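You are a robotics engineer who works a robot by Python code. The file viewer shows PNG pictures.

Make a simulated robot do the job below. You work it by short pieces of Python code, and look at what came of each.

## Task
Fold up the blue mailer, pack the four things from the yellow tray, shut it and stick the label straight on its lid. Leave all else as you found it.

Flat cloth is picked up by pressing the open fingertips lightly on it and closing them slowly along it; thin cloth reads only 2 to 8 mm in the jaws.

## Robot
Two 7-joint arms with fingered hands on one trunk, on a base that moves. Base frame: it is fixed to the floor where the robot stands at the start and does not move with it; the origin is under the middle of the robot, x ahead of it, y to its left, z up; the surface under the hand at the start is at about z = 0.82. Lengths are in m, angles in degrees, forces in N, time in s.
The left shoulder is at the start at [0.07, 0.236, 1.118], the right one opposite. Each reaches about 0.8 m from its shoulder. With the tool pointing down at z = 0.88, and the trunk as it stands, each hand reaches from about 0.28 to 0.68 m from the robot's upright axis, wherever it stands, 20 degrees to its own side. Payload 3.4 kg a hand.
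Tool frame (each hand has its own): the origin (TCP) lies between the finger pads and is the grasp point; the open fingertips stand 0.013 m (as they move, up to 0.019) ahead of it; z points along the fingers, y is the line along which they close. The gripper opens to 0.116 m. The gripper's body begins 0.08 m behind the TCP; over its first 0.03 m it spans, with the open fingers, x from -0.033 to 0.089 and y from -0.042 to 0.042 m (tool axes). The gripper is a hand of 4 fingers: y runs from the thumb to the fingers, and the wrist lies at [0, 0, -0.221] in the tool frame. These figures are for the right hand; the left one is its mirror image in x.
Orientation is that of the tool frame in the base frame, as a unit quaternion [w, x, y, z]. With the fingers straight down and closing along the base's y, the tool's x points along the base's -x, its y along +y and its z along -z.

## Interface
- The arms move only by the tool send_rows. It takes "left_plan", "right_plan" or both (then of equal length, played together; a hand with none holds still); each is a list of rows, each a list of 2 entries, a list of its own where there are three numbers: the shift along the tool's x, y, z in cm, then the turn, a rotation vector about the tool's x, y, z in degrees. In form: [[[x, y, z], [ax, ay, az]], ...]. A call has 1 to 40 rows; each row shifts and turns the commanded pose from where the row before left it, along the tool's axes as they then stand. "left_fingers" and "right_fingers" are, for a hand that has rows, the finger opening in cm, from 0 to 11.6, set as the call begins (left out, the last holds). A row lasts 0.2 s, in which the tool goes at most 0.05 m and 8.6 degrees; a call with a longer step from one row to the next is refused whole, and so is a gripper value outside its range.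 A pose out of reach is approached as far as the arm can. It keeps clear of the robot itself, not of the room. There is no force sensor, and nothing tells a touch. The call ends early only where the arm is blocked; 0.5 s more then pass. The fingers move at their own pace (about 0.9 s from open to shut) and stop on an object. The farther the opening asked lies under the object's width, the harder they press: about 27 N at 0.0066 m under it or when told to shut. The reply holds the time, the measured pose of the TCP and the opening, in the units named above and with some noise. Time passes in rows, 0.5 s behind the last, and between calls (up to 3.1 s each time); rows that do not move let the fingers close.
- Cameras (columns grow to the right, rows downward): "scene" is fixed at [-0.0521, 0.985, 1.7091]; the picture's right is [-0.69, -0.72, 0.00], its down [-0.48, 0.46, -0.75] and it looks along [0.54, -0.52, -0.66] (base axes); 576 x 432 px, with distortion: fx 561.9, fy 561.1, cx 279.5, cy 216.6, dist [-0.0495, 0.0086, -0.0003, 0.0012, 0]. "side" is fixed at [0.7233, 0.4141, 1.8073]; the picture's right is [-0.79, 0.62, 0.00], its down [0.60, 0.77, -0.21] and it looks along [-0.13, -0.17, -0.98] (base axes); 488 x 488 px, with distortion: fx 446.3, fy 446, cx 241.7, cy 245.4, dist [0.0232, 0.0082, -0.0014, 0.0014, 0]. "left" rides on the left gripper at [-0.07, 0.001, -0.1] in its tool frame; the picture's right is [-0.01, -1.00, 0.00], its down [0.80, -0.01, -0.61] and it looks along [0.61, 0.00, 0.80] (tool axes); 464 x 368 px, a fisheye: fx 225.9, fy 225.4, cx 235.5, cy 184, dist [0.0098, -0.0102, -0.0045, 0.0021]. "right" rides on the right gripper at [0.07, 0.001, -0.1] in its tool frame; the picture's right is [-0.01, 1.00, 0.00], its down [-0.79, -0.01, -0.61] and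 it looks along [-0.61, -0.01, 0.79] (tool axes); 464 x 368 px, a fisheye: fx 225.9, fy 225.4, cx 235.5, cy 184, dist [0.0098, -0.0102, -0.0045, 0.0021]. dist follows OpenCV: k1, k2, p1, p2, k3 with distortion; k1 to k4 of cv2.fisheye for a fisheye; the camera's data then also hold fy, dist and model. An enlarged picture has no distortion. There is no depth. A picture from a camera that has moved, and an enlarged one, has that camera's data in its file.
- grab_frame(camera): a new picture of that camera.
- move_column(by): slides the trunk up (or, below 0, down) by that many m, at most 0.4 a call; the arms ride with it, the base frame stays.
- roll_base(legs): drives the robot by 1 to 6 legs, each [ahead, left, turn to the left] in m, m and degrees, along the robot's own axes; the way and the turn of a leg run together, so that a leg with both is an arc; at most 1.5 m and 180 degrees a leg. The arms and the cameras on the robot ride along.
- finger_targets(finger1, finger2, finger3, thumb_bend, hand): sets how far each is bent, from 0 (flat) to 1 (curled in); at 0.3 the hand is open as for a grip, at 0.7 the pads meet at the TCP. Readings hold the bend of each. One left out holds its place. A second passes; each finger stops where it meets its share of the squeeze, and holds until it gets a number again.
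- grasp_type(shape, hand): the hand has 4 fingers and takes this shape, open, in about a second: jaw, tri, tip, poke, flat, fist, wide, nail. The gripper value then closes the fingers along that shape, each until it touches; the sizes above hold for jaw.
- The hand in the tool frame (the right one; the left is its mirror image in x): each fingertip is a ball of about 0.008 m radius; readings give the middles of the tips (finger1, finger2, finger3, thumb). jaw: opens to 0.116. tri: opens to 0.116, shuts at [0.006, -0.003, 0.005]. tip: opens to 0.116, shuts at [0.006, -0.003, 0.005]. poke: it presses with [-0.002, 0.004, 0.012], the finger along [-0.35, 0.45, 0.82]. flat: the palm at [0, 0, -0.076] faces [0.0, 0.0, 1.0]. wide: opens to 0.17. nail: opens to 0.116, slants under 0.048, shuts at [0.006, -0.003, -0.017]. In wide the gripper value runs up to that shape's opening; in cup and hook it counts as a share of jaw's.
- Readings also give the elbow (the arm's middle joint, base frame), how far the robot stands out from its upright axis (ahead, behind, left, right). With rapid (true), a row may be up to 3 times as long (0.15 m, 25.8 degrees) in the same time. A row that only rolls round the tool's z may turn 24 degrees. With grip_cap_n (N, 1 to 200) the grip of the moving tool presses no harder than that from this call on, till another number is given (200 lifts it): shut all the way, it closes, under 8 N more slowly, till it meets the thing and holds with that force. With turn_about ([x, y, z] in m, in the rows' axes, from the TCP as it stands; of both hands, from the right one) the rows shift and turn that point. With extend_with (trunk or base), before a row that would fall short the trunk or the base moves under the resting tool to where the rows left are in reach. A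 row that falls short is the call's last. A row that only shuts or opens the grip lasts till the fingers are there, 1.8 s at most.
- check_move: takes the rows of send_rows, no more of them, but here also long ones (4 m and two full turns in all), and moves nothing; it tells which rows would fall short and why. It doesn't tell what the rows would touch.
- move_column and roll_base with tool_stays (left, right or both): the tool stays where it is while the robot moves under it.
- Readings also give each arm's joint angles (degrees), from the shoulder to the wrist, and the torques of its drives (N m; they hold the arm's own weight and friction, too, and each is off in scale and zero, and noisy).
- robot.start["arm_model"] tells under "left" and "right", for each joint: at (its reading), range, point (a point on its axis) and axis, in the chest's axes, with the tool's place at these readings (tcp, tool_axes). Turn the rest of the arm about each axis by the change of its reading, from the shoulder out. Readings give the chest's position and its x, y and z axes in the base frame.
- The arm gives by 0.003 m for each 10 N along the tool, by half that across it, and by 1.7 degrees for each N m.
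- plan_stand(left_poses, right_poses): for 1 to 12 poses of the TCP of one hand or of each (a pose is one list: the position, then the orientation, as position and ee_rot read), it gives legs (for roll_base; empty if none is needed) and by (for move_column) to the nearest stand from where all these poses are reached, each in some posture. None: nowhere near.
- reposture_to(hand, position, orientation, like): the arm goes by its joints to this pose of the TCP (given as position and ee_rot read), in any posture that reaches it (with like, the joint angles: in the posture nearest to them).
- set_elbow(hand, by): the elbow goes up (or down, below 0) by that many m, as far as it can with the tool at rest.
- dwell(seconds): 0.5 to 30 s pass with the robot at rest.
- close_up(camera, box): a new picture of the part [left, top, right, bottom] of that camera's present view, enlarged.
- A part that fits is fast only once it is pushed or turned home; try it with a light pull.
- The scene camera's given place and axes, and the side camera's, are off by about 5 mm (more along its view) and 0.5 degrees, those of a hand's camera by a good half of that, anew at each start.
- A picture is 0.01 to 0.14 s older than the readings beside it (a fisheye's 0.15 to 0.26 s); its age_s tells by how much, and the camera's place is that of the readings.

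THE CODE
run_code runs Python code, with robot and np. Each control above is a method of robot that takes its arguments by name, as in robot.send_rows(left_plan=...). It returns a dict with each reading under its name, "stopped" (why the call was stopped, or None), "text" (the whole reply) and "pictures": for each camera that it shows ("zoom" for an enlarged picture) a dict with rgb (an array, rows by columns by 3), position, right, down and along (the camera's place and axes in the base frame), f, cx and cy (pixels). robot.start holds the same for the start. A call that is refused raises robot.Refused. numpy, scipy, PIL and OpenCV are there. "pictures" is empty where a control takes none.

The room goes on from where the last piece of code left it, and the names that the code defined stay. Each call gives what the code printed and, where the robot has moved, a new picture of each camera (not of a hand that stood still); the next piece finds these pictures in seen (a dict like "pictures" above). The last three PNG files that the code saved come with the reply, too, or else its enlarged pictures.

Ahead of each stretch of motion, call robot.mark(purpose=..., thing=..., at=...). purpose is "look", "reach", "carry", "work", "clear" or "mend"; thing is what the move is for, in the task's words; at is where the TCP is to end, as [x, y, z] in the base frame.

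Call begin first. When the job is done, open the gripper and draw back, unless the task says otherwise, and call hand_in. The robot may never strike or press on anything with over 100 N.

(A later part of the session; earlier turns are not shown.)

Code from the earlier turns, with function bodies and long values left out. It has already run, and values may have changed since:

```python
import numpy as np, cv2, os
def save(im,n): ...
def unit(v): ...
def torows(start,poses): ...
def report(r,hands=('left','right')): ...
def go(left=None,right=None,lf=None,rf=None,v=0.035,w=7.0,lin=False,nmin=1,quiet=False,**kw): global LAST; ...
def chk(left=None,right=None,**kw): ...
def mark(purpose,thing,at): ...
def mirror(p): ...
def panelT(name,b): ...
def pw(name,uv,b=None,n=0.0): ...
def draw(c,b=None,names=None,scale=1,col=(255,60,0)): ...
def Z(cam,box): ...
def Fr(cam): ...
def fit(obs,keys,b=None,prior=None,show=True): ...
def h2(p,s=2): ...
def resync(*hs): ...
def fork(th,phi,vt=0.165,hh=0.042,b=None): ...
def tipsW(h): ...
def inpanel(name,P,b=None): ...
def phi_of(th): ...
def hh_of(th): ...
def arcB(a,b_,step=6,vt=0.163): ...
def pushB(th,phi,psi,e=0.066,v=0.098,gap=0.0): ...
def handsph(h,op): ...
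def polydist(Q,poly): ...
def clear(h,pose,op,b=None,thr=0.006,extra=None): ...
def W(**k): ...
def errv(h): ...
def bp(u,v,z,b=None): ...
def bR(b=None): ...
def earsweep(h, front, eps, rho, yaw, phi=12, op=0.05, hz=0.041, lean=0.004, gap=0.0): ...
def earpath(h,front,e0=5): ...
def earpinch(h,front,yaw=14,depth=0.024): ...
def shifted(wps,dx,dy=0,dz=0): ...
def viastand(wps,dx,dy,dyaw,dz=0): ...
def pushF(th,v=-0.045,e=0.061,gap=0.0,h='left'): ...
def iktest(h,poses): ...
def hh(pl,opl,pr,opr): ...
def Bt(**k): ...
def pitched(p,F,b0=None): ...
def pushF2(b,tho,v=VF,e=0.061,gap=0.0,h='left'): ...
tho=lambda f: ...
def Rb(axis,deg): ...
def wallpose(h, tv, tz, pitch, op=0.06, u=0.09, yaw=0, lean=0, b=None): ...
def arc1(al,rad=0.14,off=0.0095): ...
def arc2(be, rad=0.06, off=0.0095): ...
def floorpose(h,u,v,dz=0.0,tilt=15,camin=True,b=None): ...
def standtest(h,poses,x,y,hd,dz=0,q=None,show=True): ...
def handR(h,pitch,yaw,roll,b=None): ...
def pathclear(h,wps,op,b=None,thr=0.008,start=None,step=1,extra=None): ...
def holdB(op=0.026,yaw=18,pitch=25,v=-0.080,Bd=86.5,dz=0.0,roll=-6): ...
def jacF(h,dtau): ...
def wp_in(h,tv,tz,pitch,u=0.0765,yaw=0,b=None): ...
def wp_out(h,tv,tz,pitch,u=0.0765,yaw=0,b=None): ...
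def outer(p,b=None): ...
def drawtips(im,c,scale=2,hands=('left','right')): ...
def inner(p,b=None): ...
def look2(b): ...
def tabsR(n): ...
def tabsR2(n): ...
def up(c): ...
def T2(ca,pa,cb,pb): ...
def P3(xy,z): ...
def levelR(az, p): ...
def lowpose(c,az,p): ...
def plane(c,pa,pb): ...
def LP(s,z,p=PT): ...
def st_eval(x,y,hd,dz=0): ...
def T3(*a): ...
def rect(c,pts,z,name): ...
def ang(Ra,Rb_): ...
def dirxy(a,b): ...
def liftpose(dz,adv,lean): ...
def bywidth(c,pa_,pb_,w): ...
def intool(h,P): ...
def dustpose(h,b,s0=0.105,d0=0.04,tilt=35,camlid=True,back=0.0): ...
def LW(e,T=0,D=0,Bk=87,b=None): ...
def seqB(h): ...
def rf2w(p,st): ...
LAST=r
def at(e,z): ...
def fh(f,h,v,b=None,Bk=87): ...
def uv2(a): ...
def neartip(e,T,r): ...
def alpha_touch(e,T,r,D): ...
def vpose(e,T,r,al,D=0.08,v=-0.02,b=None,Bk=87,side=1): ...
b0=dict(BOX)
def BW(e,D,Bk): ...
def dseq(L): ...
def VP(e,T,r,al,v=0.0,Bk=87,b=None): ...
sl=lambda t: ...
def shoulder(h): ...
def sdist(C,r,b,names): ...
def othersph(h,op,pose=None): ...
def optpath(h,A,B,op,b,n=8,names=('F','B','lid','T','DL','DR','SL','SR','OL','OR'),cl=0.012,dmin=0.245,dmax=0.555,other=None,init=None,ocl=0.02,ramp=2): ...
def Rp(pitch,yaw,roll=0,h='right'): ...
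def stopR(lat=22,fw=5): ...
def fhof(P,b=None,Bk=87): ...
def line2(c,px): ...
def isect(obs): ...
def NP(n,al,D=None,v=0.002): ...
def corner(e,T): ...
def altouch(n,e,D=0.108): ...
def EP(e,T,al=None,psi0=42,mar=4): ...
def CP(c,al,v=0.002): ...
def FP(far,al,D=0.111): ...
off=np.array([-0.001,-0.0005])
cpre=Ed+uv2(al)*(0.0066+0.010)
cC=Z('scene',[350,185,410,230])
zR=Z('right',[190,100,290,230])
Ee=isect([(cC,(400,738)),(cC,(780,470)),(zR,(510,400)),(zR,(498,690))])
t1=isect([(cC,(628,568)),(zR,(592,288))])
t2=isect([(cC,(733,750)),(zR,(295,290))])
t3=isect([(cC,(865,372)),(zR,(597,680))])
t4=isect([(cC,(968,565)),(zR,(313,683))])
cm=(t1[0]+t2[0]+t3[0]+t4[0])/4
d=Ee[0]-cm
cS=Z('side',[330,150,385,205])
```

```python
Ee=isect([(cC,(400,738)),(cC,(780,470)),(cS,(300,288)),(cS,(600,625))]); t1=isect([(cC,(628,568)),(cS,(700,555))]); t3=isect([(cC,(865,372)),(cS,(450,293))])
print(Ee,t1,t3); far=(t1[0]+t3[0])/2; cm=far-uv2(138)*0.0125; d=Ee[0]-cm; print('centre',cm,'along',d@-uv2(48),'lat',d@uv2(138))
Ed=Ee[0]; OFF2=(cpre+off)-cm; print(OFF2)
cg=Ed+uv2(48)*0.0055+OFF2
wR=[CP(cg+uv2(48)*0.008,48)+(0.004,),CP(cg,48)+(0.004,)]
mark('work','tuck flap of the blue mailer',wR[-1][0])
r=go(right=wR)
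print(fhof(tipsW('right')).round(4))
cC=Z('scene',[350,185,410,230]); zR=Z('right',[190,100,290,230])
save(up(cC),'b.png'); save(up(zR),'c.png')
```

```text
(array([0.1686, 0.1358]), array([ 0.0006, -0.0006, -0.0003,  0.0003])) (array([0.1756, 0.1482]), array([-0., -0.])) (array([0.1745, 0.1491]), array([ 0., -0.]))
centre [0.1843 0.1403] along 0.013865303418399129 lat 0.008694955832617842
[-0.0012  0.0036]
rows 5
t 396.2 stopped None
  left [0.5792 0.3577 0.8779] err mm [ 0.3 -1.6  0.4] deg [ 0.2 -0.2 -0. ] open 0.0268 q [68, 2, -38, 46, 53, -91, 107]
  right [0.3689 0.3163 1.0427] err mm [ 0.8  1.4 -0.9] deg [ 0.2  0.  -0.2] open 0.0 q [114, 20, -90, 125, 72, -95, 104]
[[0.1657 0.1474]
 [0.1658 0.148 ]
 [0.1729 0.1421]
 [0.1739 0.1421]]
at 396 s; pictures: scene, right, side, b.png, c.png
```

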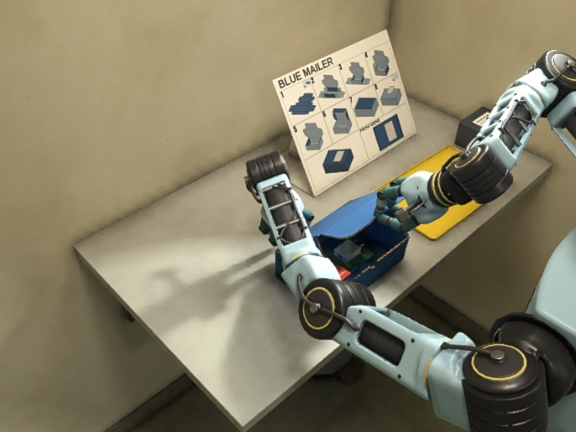

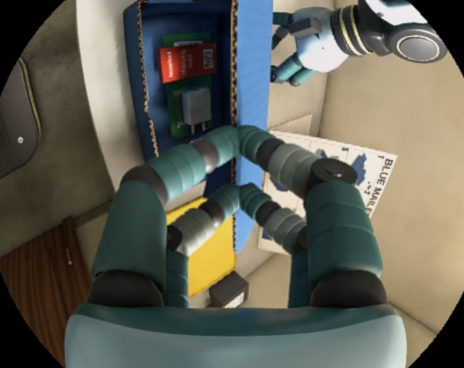

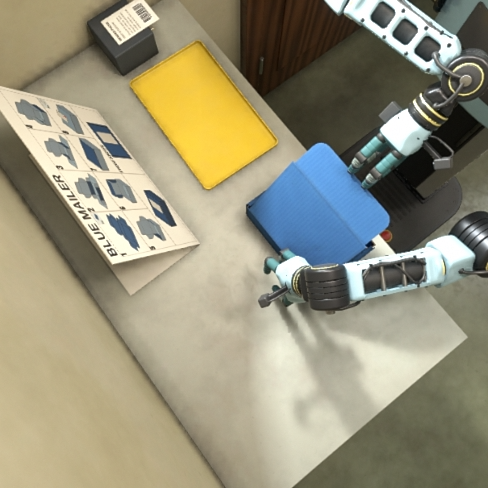

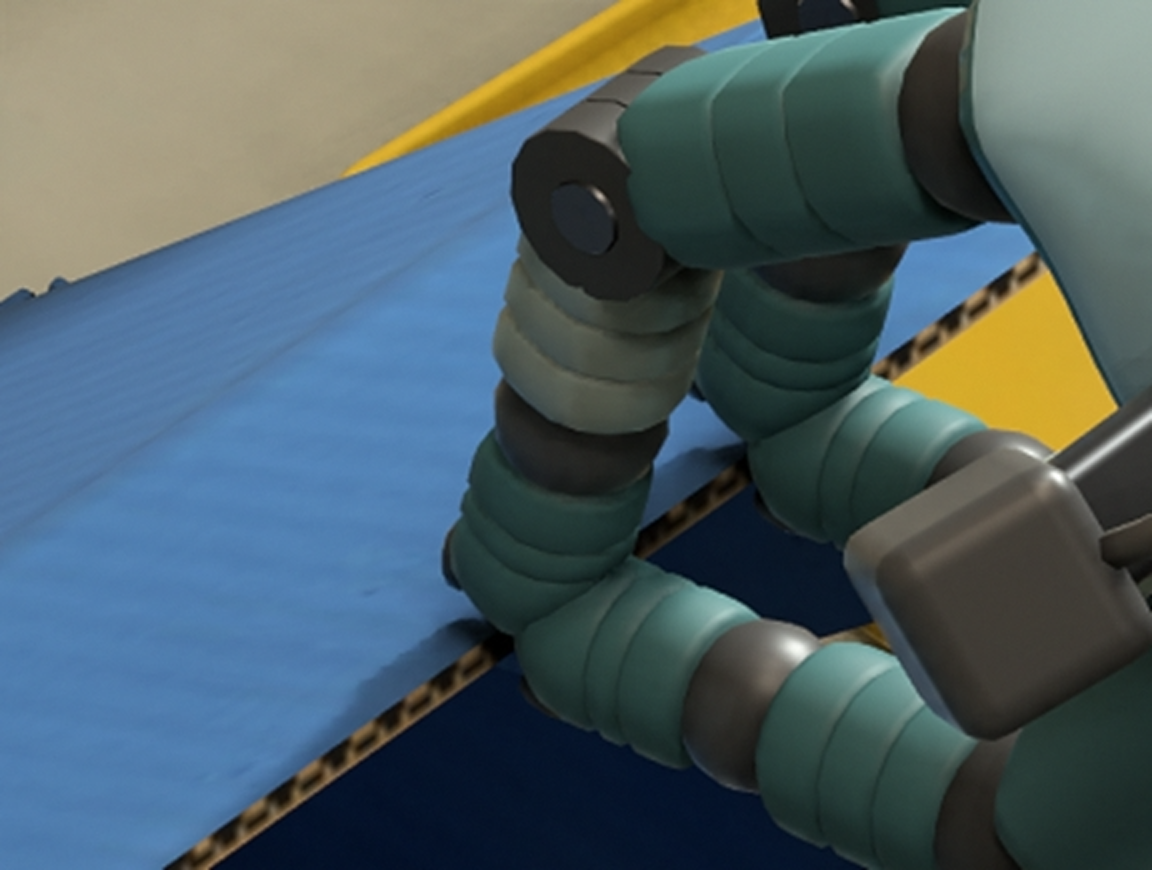

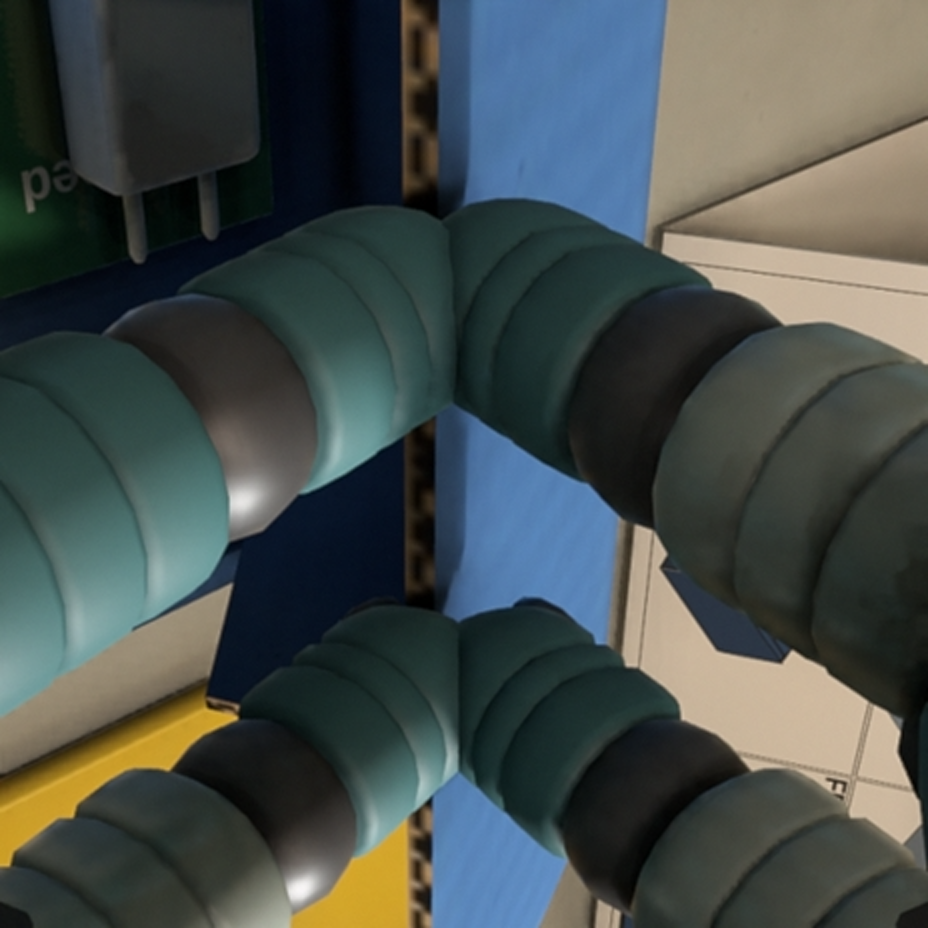

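```python
def edgept(e,T): return 0.1505*uv2(e)+0.069*uv2(e-T)
print(edgept(45.7,21),Ed)
OFF3=cg-uv2(138)*0.003-(edgept(45.9,21.5)+uv2(48)*0.0065); print(OFF3)
def GP(e,T,al,comp=0.003):
    E=edgept(e,T); return CP(E-unit(np.r_[E,0])[:2]*comp+uv2(al)*0.0065+OFF3,al)
wR=[GP(45.9,21.5,48,0.0005)+(0.003,),GP(45.9,23,48,0.0025)+(0.003,),GP(45.6,30,48,0.0035)+(0.006,),GP(45,40,48,0.0035),GP(44,55,45,0.0035)]
tauR1=np.array(LAST['right_joint torques']); tauL1=np.array(LAST['left_joint torques'])
mark('work','tuck flap of the blue mailer',wR[-1][0])
r=go(right=wR,v=0.009)
print(fhof(tipsW('right')).round(4),'FR',jacF('right',np.array(r['right_joint torques'])-tauR1).round(1),'FL',jacF('left',np.array(r['left_joint torques'])-tauL1).round(1))
g=LW(44,55,90,87,b0)
cS=Z('side',[240,130,410,300]); cC=Z('scene',[300,185,430,282]); zR=Z('right',[190,100,290,230])
save(draw(cS,g,['lid','T','F'],2),'a.png'); save(draw(cC,g,['lid','T','F'],2),'b.png'); save(up(zR),'c.png')
```

```text
[0.1678 0.1365] [0.1686 0.1358]
[0.0014 0.    ]
rows 8
t 398.4 stopped None
  left [0.5774 0.3569 0.8791] err mm [-1.5 -2.4  1.6] deg [ 0.2 -0.2  0.1] open 0.0267 q [68, 2, -38, 45, 53, -91, 107]
  right [0.3591 0.314  0.9944] err mm [-1.  -0.8  0.1] deg [ 0.1  0.1 -0.4] open 0.0 q [111, 18, -97, 130, 63, -94, 112]
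[[0.1752 0.0993]
 [0.1764 0.0998]
 [0.1815 0.0939]
 [0.1836 0.0915]] FR [-1.9  1.1  3. ] FL [ 1.2 -0.5  0.2]
at 398 s; pictures: scene, right, side, a.png, b.png, c.png
```

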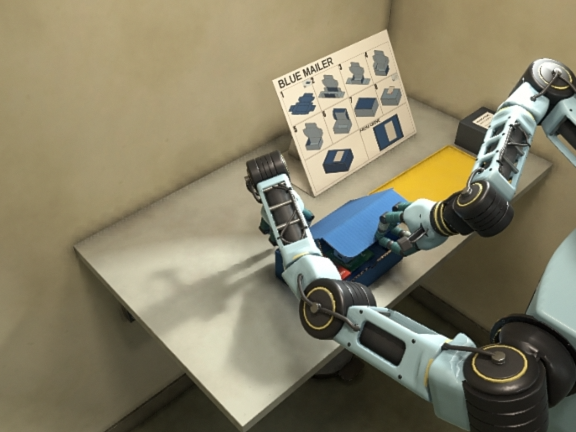

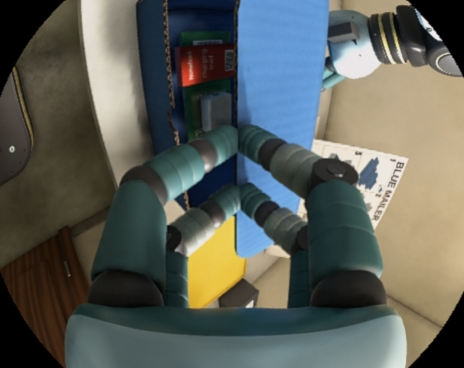

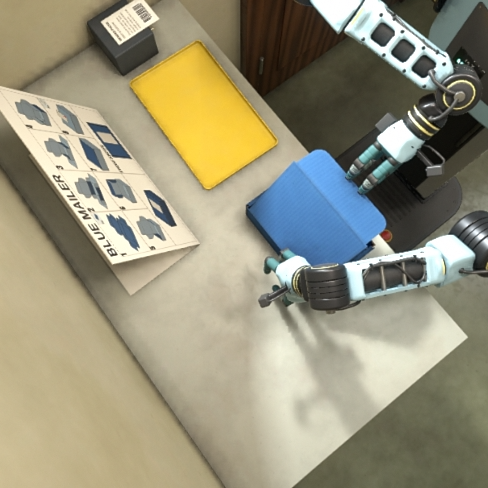

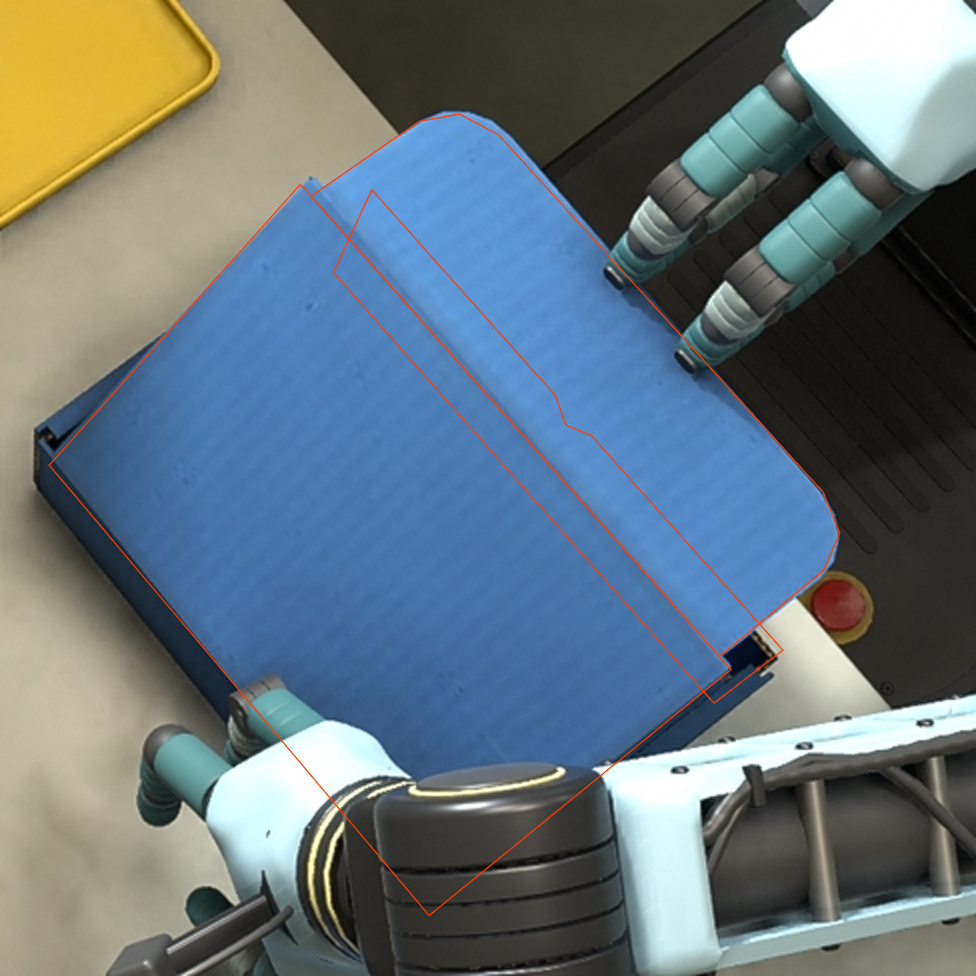

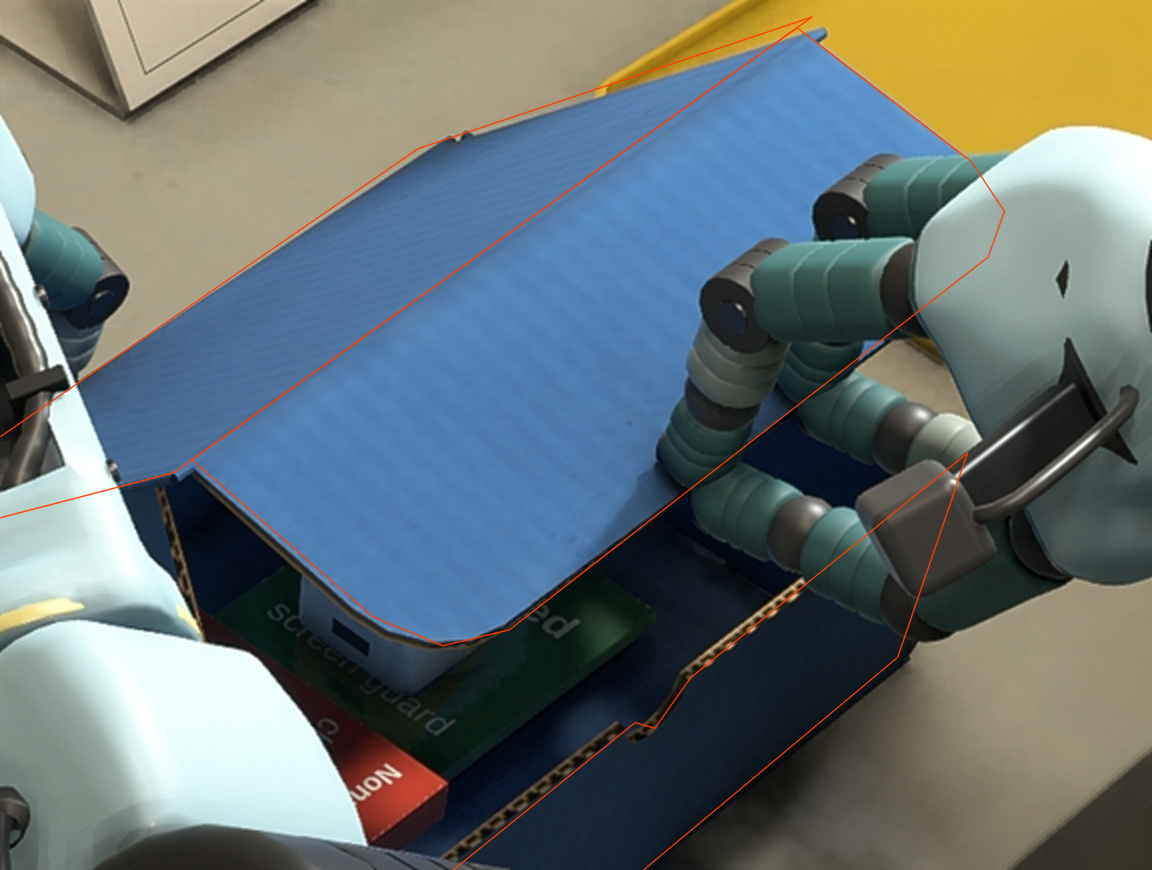

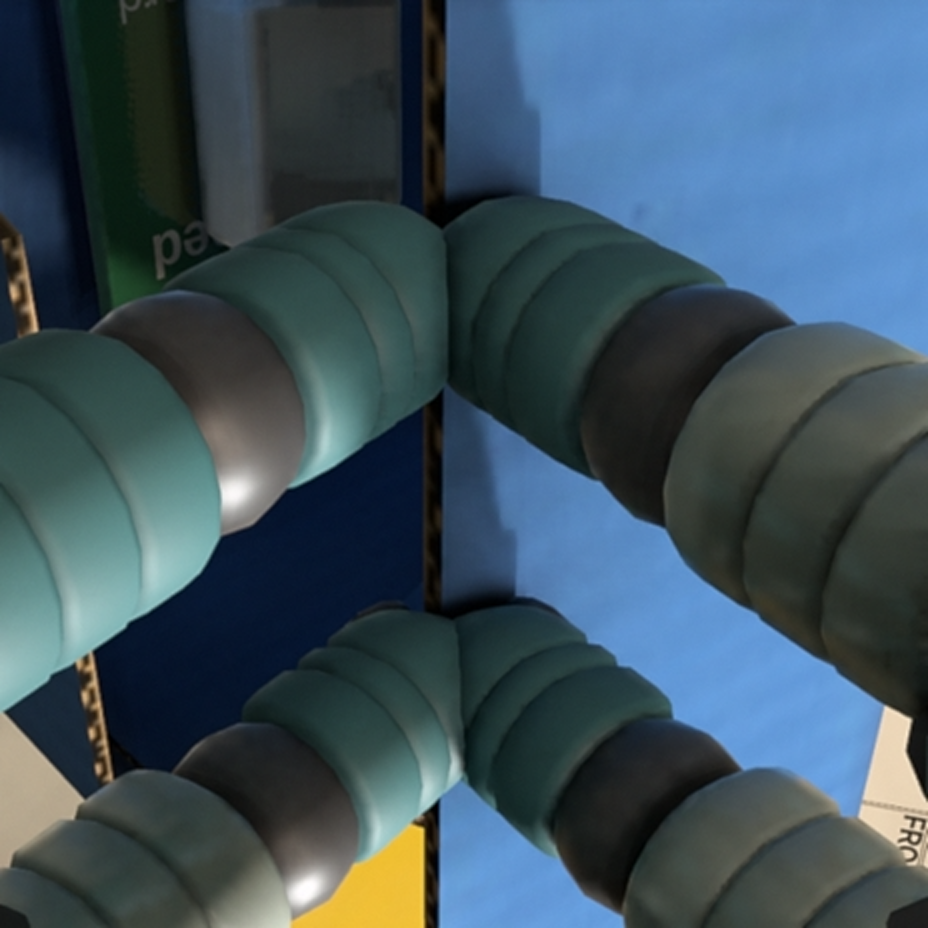

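```python
wR=[GP(43.7,65,41,0.0035),GP(43.3,76,37,0.0035),GP(43,87,33,0.0035),GP(42.7,98,30,0.0035)]
rr=chk(right=wR,v=0.009)
mark('work','tuck flap of the blue mailer',wR[-1][0])
r=go(right=wR,v=0.009)
print(fhof(tipsW('right')).round(4),'FR',jacF('right',np.array(r['right_joint torques'])-tauR1).round(1),'FL',jacF('left',np.array(r['left_joint torques'])-tauL1).round(1))
g=LW(42.7,98,90,87,b0)
cS=Z('side',[240,130,410,300]); cC=Z('scene',[300,185,430,282]); zR=Z('right',[190,100,290,230])
save(draw(cS,g,['lid','T','F'],2),'a.png'); save(draw(cC,g,['lid','T','F'],2),'b.png'); save(up(zR),'c.png')
```

```text
7 every row is in reach
right fingertips at the last pose, as now bent (base frame): [[0.393, 0.335, 0.949], [0.393, 0.297, 0.949], [0.389, 0.297, 0.942], [0.386, 0.335, 0.939]]
rows 7
t 400.4 stopped None
  left [0.5777 0.3571 0.8789] err mm [-1.2 -2.2  1.4] deg [ 0.2 -0.2  0.1] open 0.0271 q [68, 2, -38, 45, 53, -91, 107]
  right [0.3839 0.3157 0.9461] err mm [-0.8  0.5 -0.4] deg [-0.1  0.1 -0.1] open 0.0 q [108, 11, -113, 130, 39, -97, 125]
[[0.1516 0.0526]
 [0.1521 0.0534]
 [0.1567 0.0479]
 [0.1568 0.0441]] FR [ 2.3  4.2 -0.6] FL [ 1.4 -0.   0. ]
at 400 s; pictures: scene, right, side, a.png, b.png, c.png
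```

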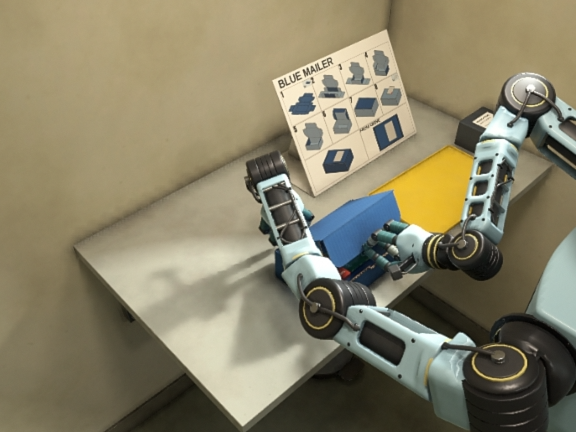

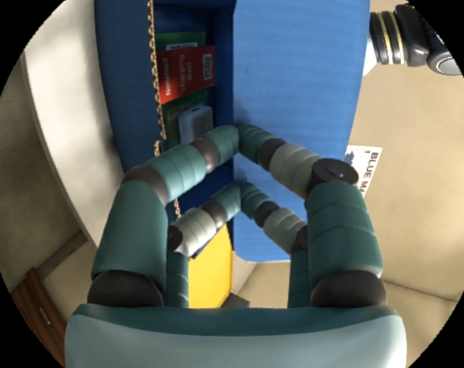

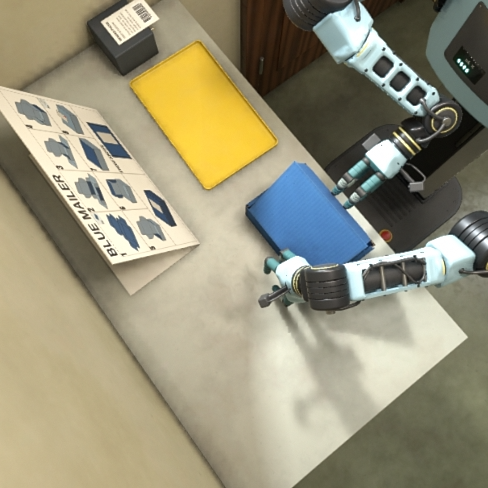

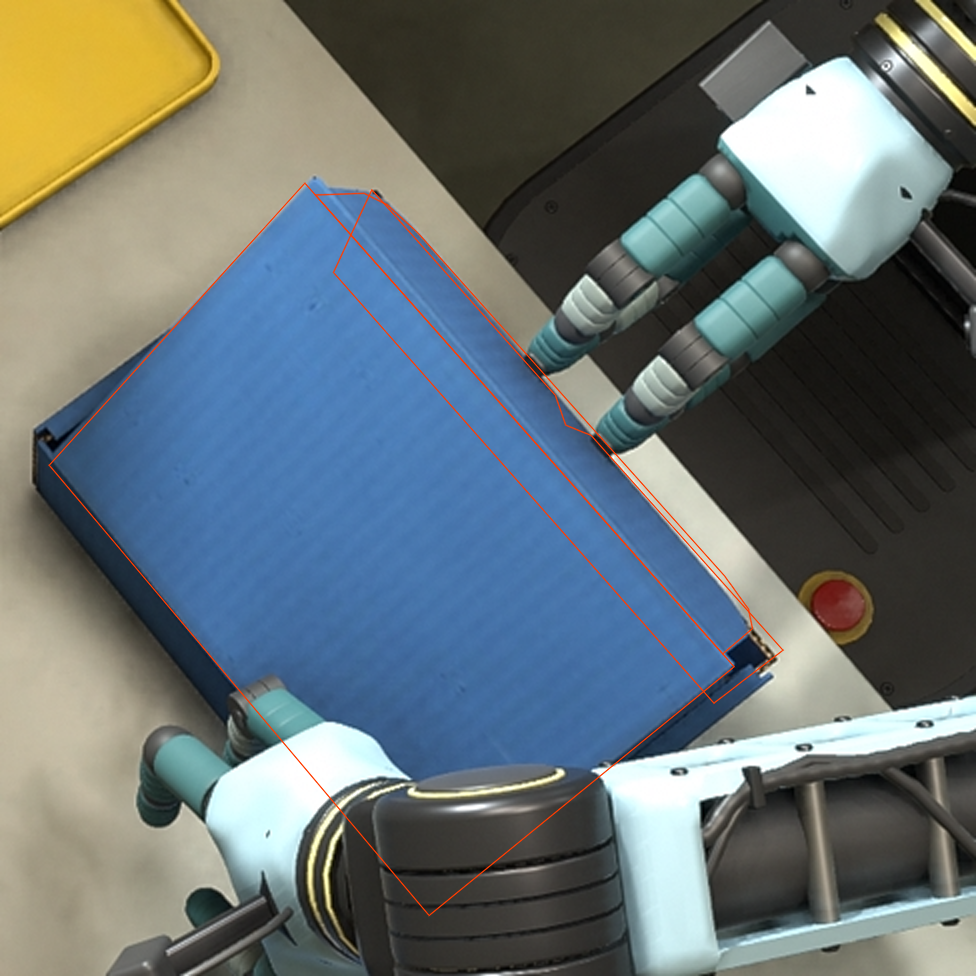

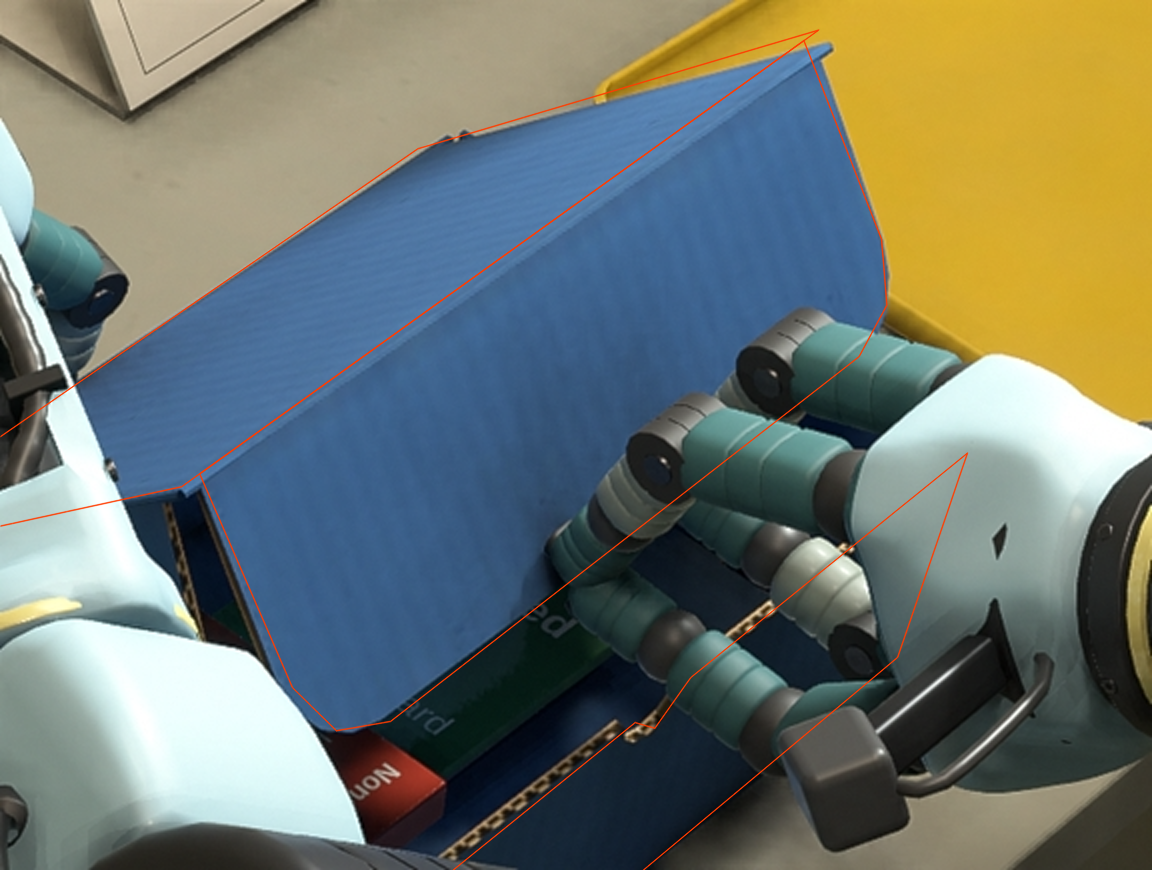

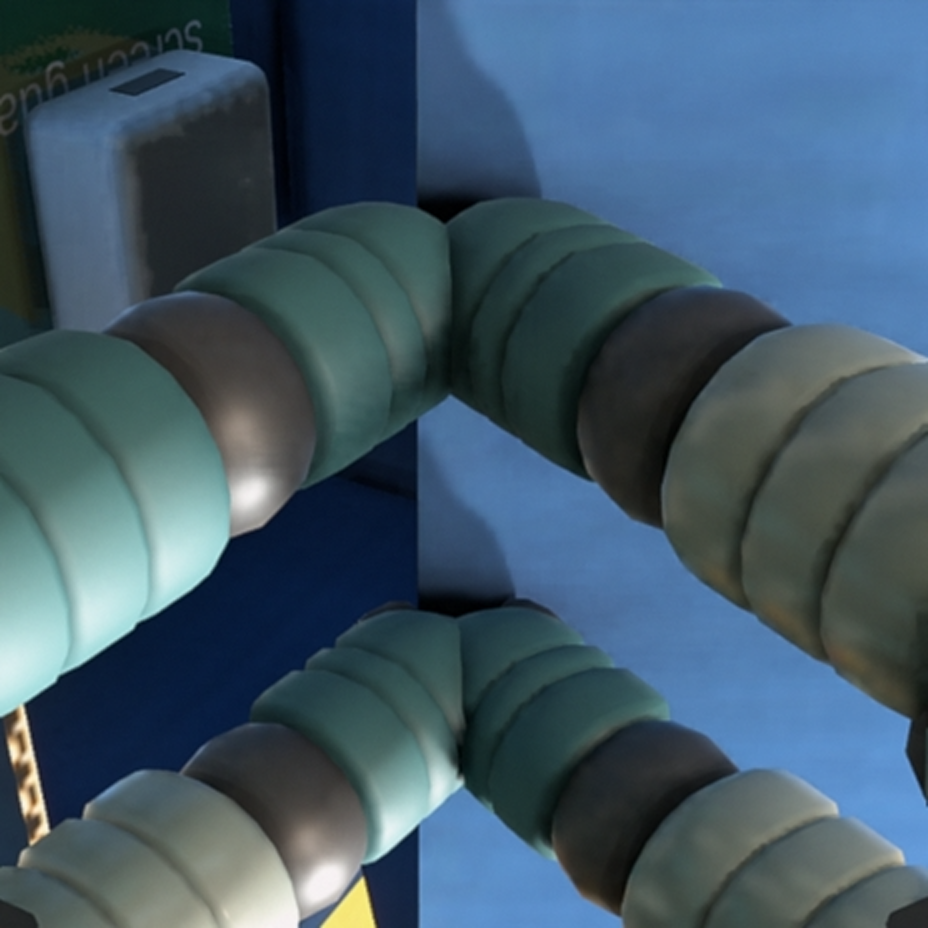

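```python
wR=[GP(43,87,35,0.002)+(0.012,),GP(43.5,72,43,0.0)+(0.012,),CP((0.181,0.103),56)+(0.016,),CP((0.158,0.127),72)+(0.02,)]
mark('work','tuck flap of the blue mailer',wR[-1][0])
r=go(right=wR,w=7)
g=LW(44,55,90,87,b0)
cS=Z('side',[240,130,410,300]); cC=Z('scene',[300,185,430,282])
save(draw(cS,g,['lid','T','F'],2),'a.png'); save(draw(cC,g,['lid','T','F'],2),'b.png')
```

```text
rows 8
t 402.7 stopped None
  left [0.5778 0.357  0.8787] err mm [-1.1 -2.3  1.2] deg [ 0.2 -0.2 -0. ] open 0.0275 q [68, 2, -38, 46, 53, -91, 107]
  right [0.384  0.3142 1.0276] err mm [ 1.  -0.9 -0.6] deg [ 0.1 -0.1 -0.2] open 0.0 q [108, 20, -86, 106, 91, -94, 86]
at 403 s; pictures: scene, right, side, a.png, b.png
```

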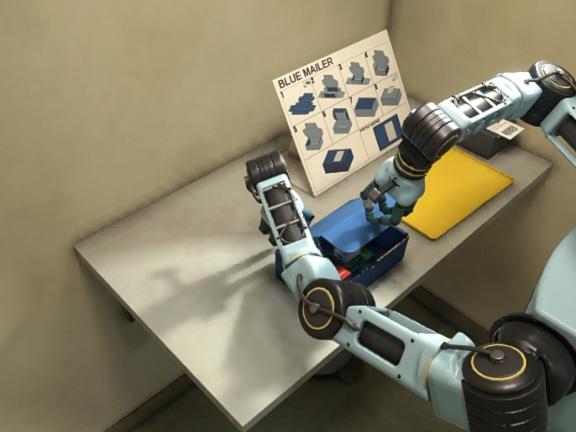

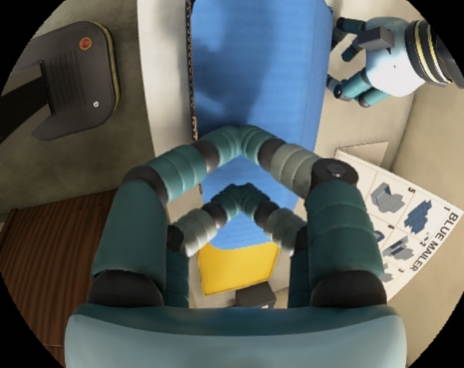

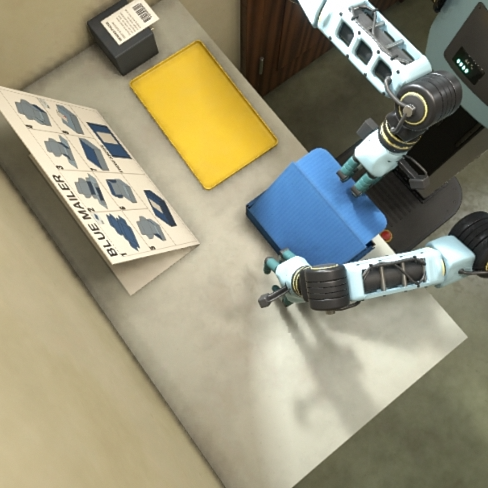

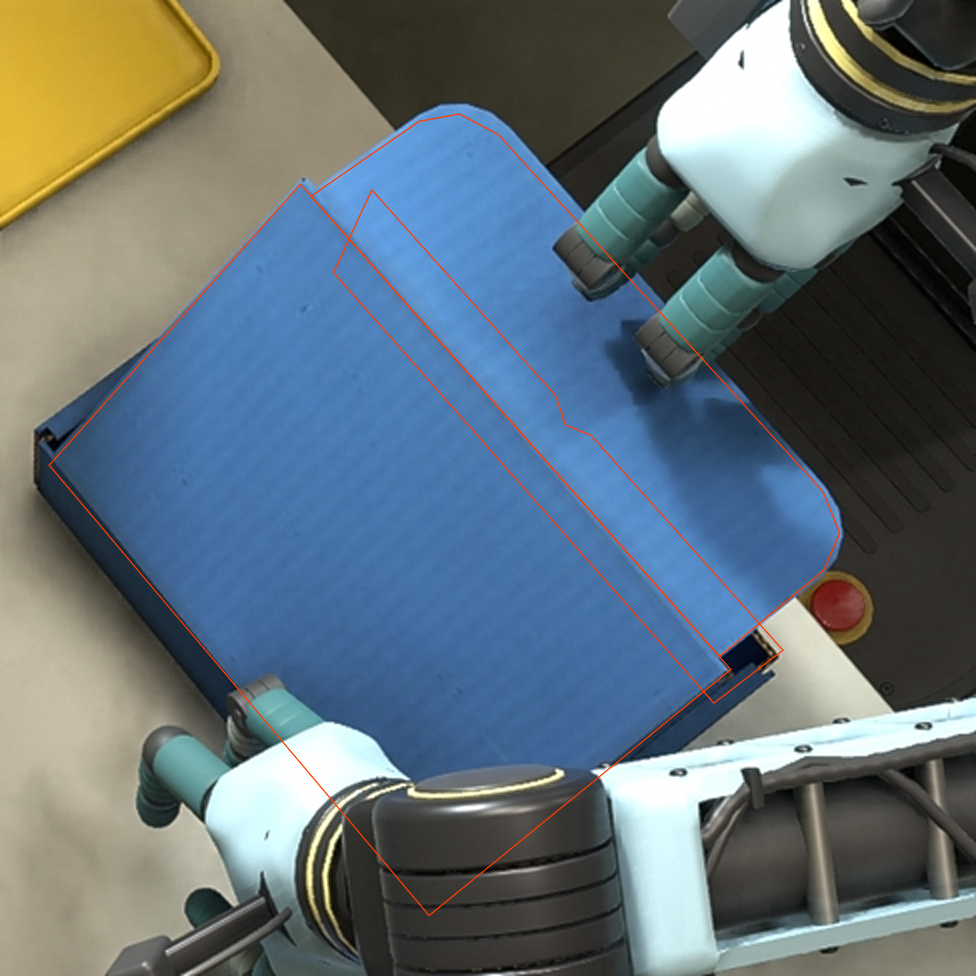

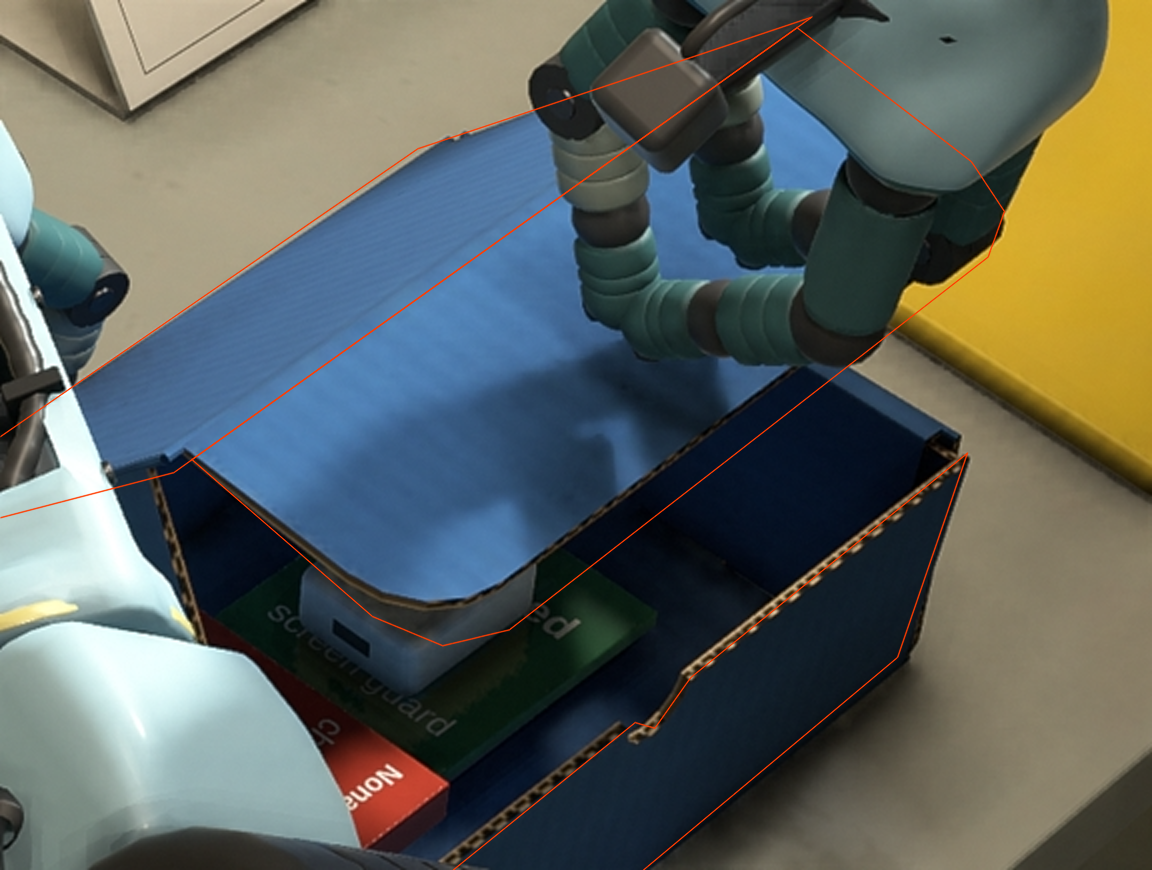

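```python
DV=0.096
def nt(e,T,r,n=0.0097): return 0.1505*uv2(e)+r*uv2(e-T)+n*uv2(e-T+90)
def VC(e,T,r,mar=1.5,n=0.0097,almax=92):
    p=nt(e,T,r,n); a=min(almax,altouch(p,e,DV)-mar); return NP(p,a,DV),a
for x in[(45.5,49,0.05),(44,62,0.0485),(42,76,0.047),(39,90,0.045),(35,101,0.043),(26,101,0.043),(21,99.5,0.043)]: print(x,round(VC(*x)[1],1),nt(*x).round(4))
wR=[CP((0.135,0.133),84)+(0.007,),CP((0.112,0.128),91)+(0.007,),VC(45.5,49,0.05,n=0.0115)[0]+(0.006,)]
mark('reach','tuck flap of the blue mailer',wR[-1][0])
r=go(right=wR,rf=8.0)
print(fhof(tipsW('right')).round(4))
g=LW(45.5,49,90,87,b0)
cC=Z('scene',[300,175,430,272]); save(drawtips(draw(cC,g,['lid','T','F'],2),cC,hands=('right',)),'b.png')
```

```text
(45.5, 49, 0.05) 92 [0.156 0.114]
(44, 62, 0.0485) 92 [0.1574 0.0988]
(42, 76, 0.047) 92 [0.1562 0.0825]
(39, 90, 0.045) 92 [0.1528 0.0658]
(35, 101, 0.043) 89.2 [0.1496 0.051 ]
(26, 101, 0.043) 80.2 [0.1558 0.027 ]
(21, 99.5, 0.043) 75.3 [0.1586 0.0137]
rows 10
t 405.3 stopped None
  left [0.5778 0.3572 0.8787] err mm [-1.1 -2.1  1.2] deg [ 0.2 -0.2 -0. ] open 0.0271 q [68, 2, -38, 46, 53, -92, 107]
  right [0.4352 0.3161 1.0157] err mm [0.6 0.1 0.2] deg [ 0.3  0.  -0.1] open 0.0793 q [103, 11, -86, 75, 102, -100, 65]
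[[0.06   0.1126]
 [0.0594 0.1129]
 [0.156  0.1169]
 [0.1559 0.1172]]
at 405 s; pictures: scene, right, side, b.png
```

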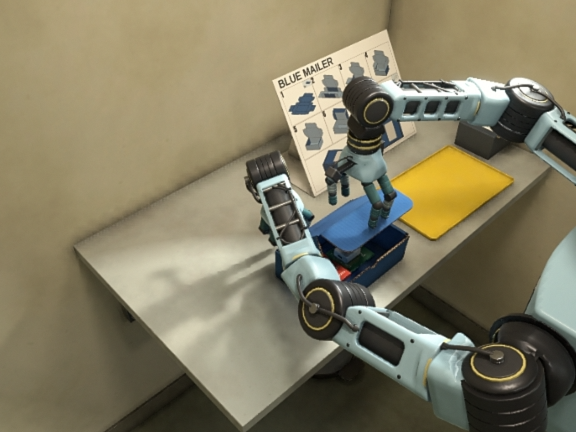

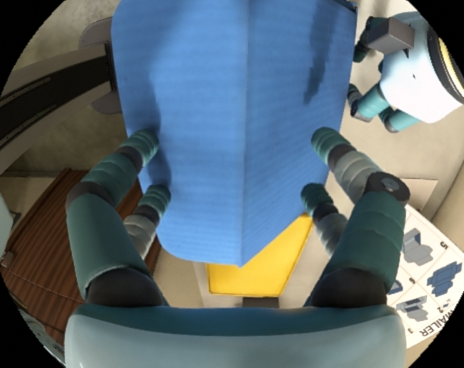

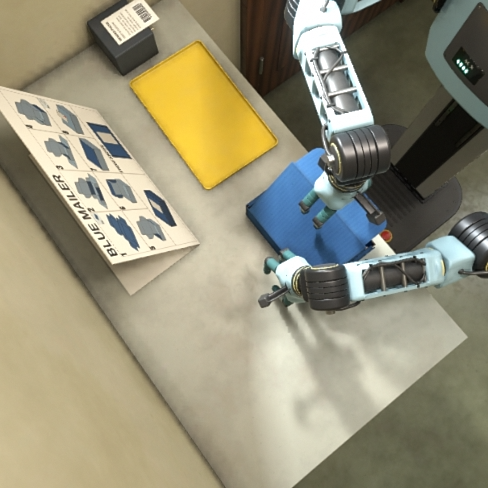

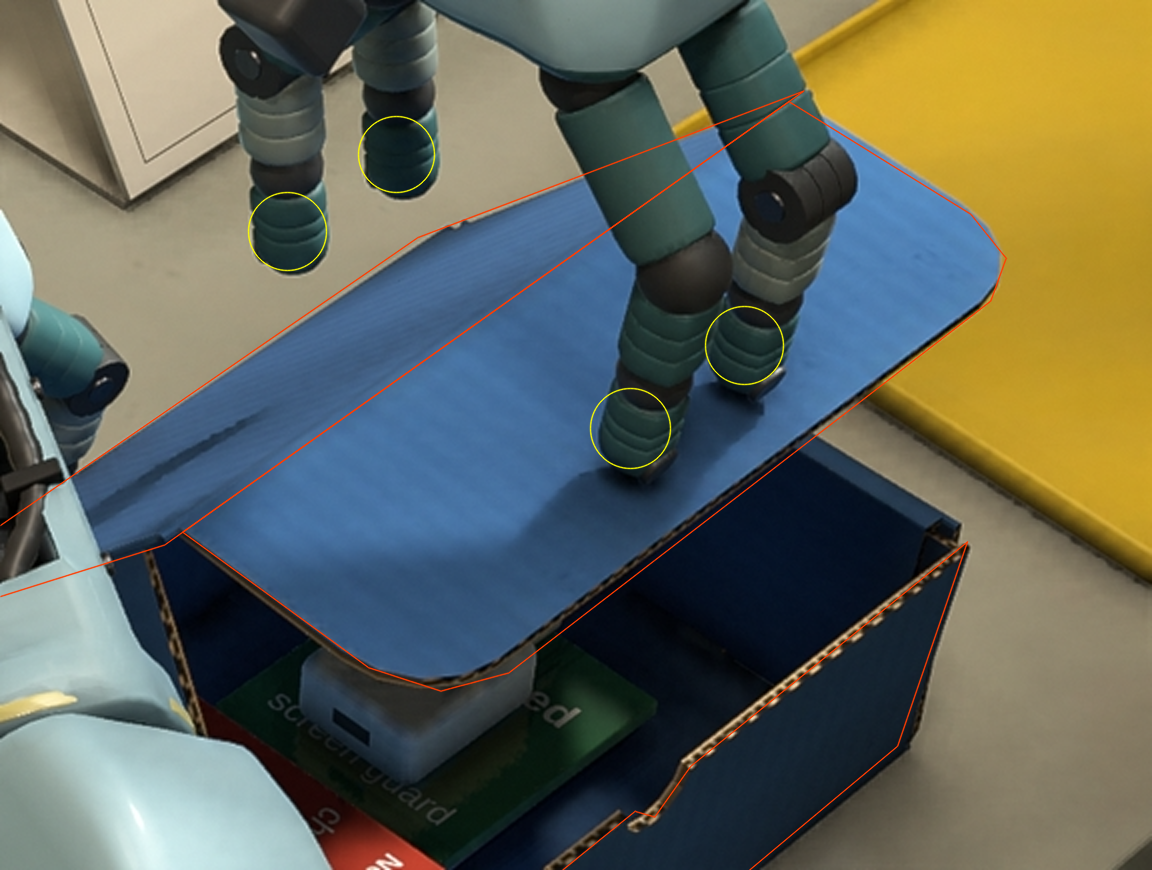

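```python
wR=[VC(*x)[0] for x in[(44.5,62,0.0485),(42.5,76,0.047),(39.5,90,0.045),(35,101,0.043)]]
mark('work','tuck flap of the blue mailer',wR[-1][0])
r=go(right=wR,v=0.009)
print(fhof(tipsW('right')).round(4))
g=LW(35,101,90,87,b0)
cS=Z('side',[240,130,410,300]); cC=Z('scene',[300,195,430,292]); cR=Fr('right')
save(draw(cS,g,['lid','T','F'],2),'a.png'); save(drawtips(draw(cC,g,['lid','T','F'],2),cC,hands=('right',)),'b.png'); save(up(cR),'c.png')
```

```text
rows 8
t 407.5 stopped None
  left [0.5773 0.3569 0.879 ] err mm [-1.6 -2.4  1.5] deg [ 0.2 -0.2 -0. ] open 0.0266 q [68, 2, -38, 46, 53, -91, 107]
  right [0.442  0.3168 0.9538] err mm [1.2 0.7 0.8] deg [ 0.1 -0.6 -0.3] open 0.0709 q [98, 13, -90, 80, 96, -92, 67]
[[0.0593 0.0536]
 [0.0602 0.0533]
 [0.146  0.051 ]
 [0.1438 0.0513]]
at 408 s; pictures: scene, right, side, a.png, b.png, c.png
```

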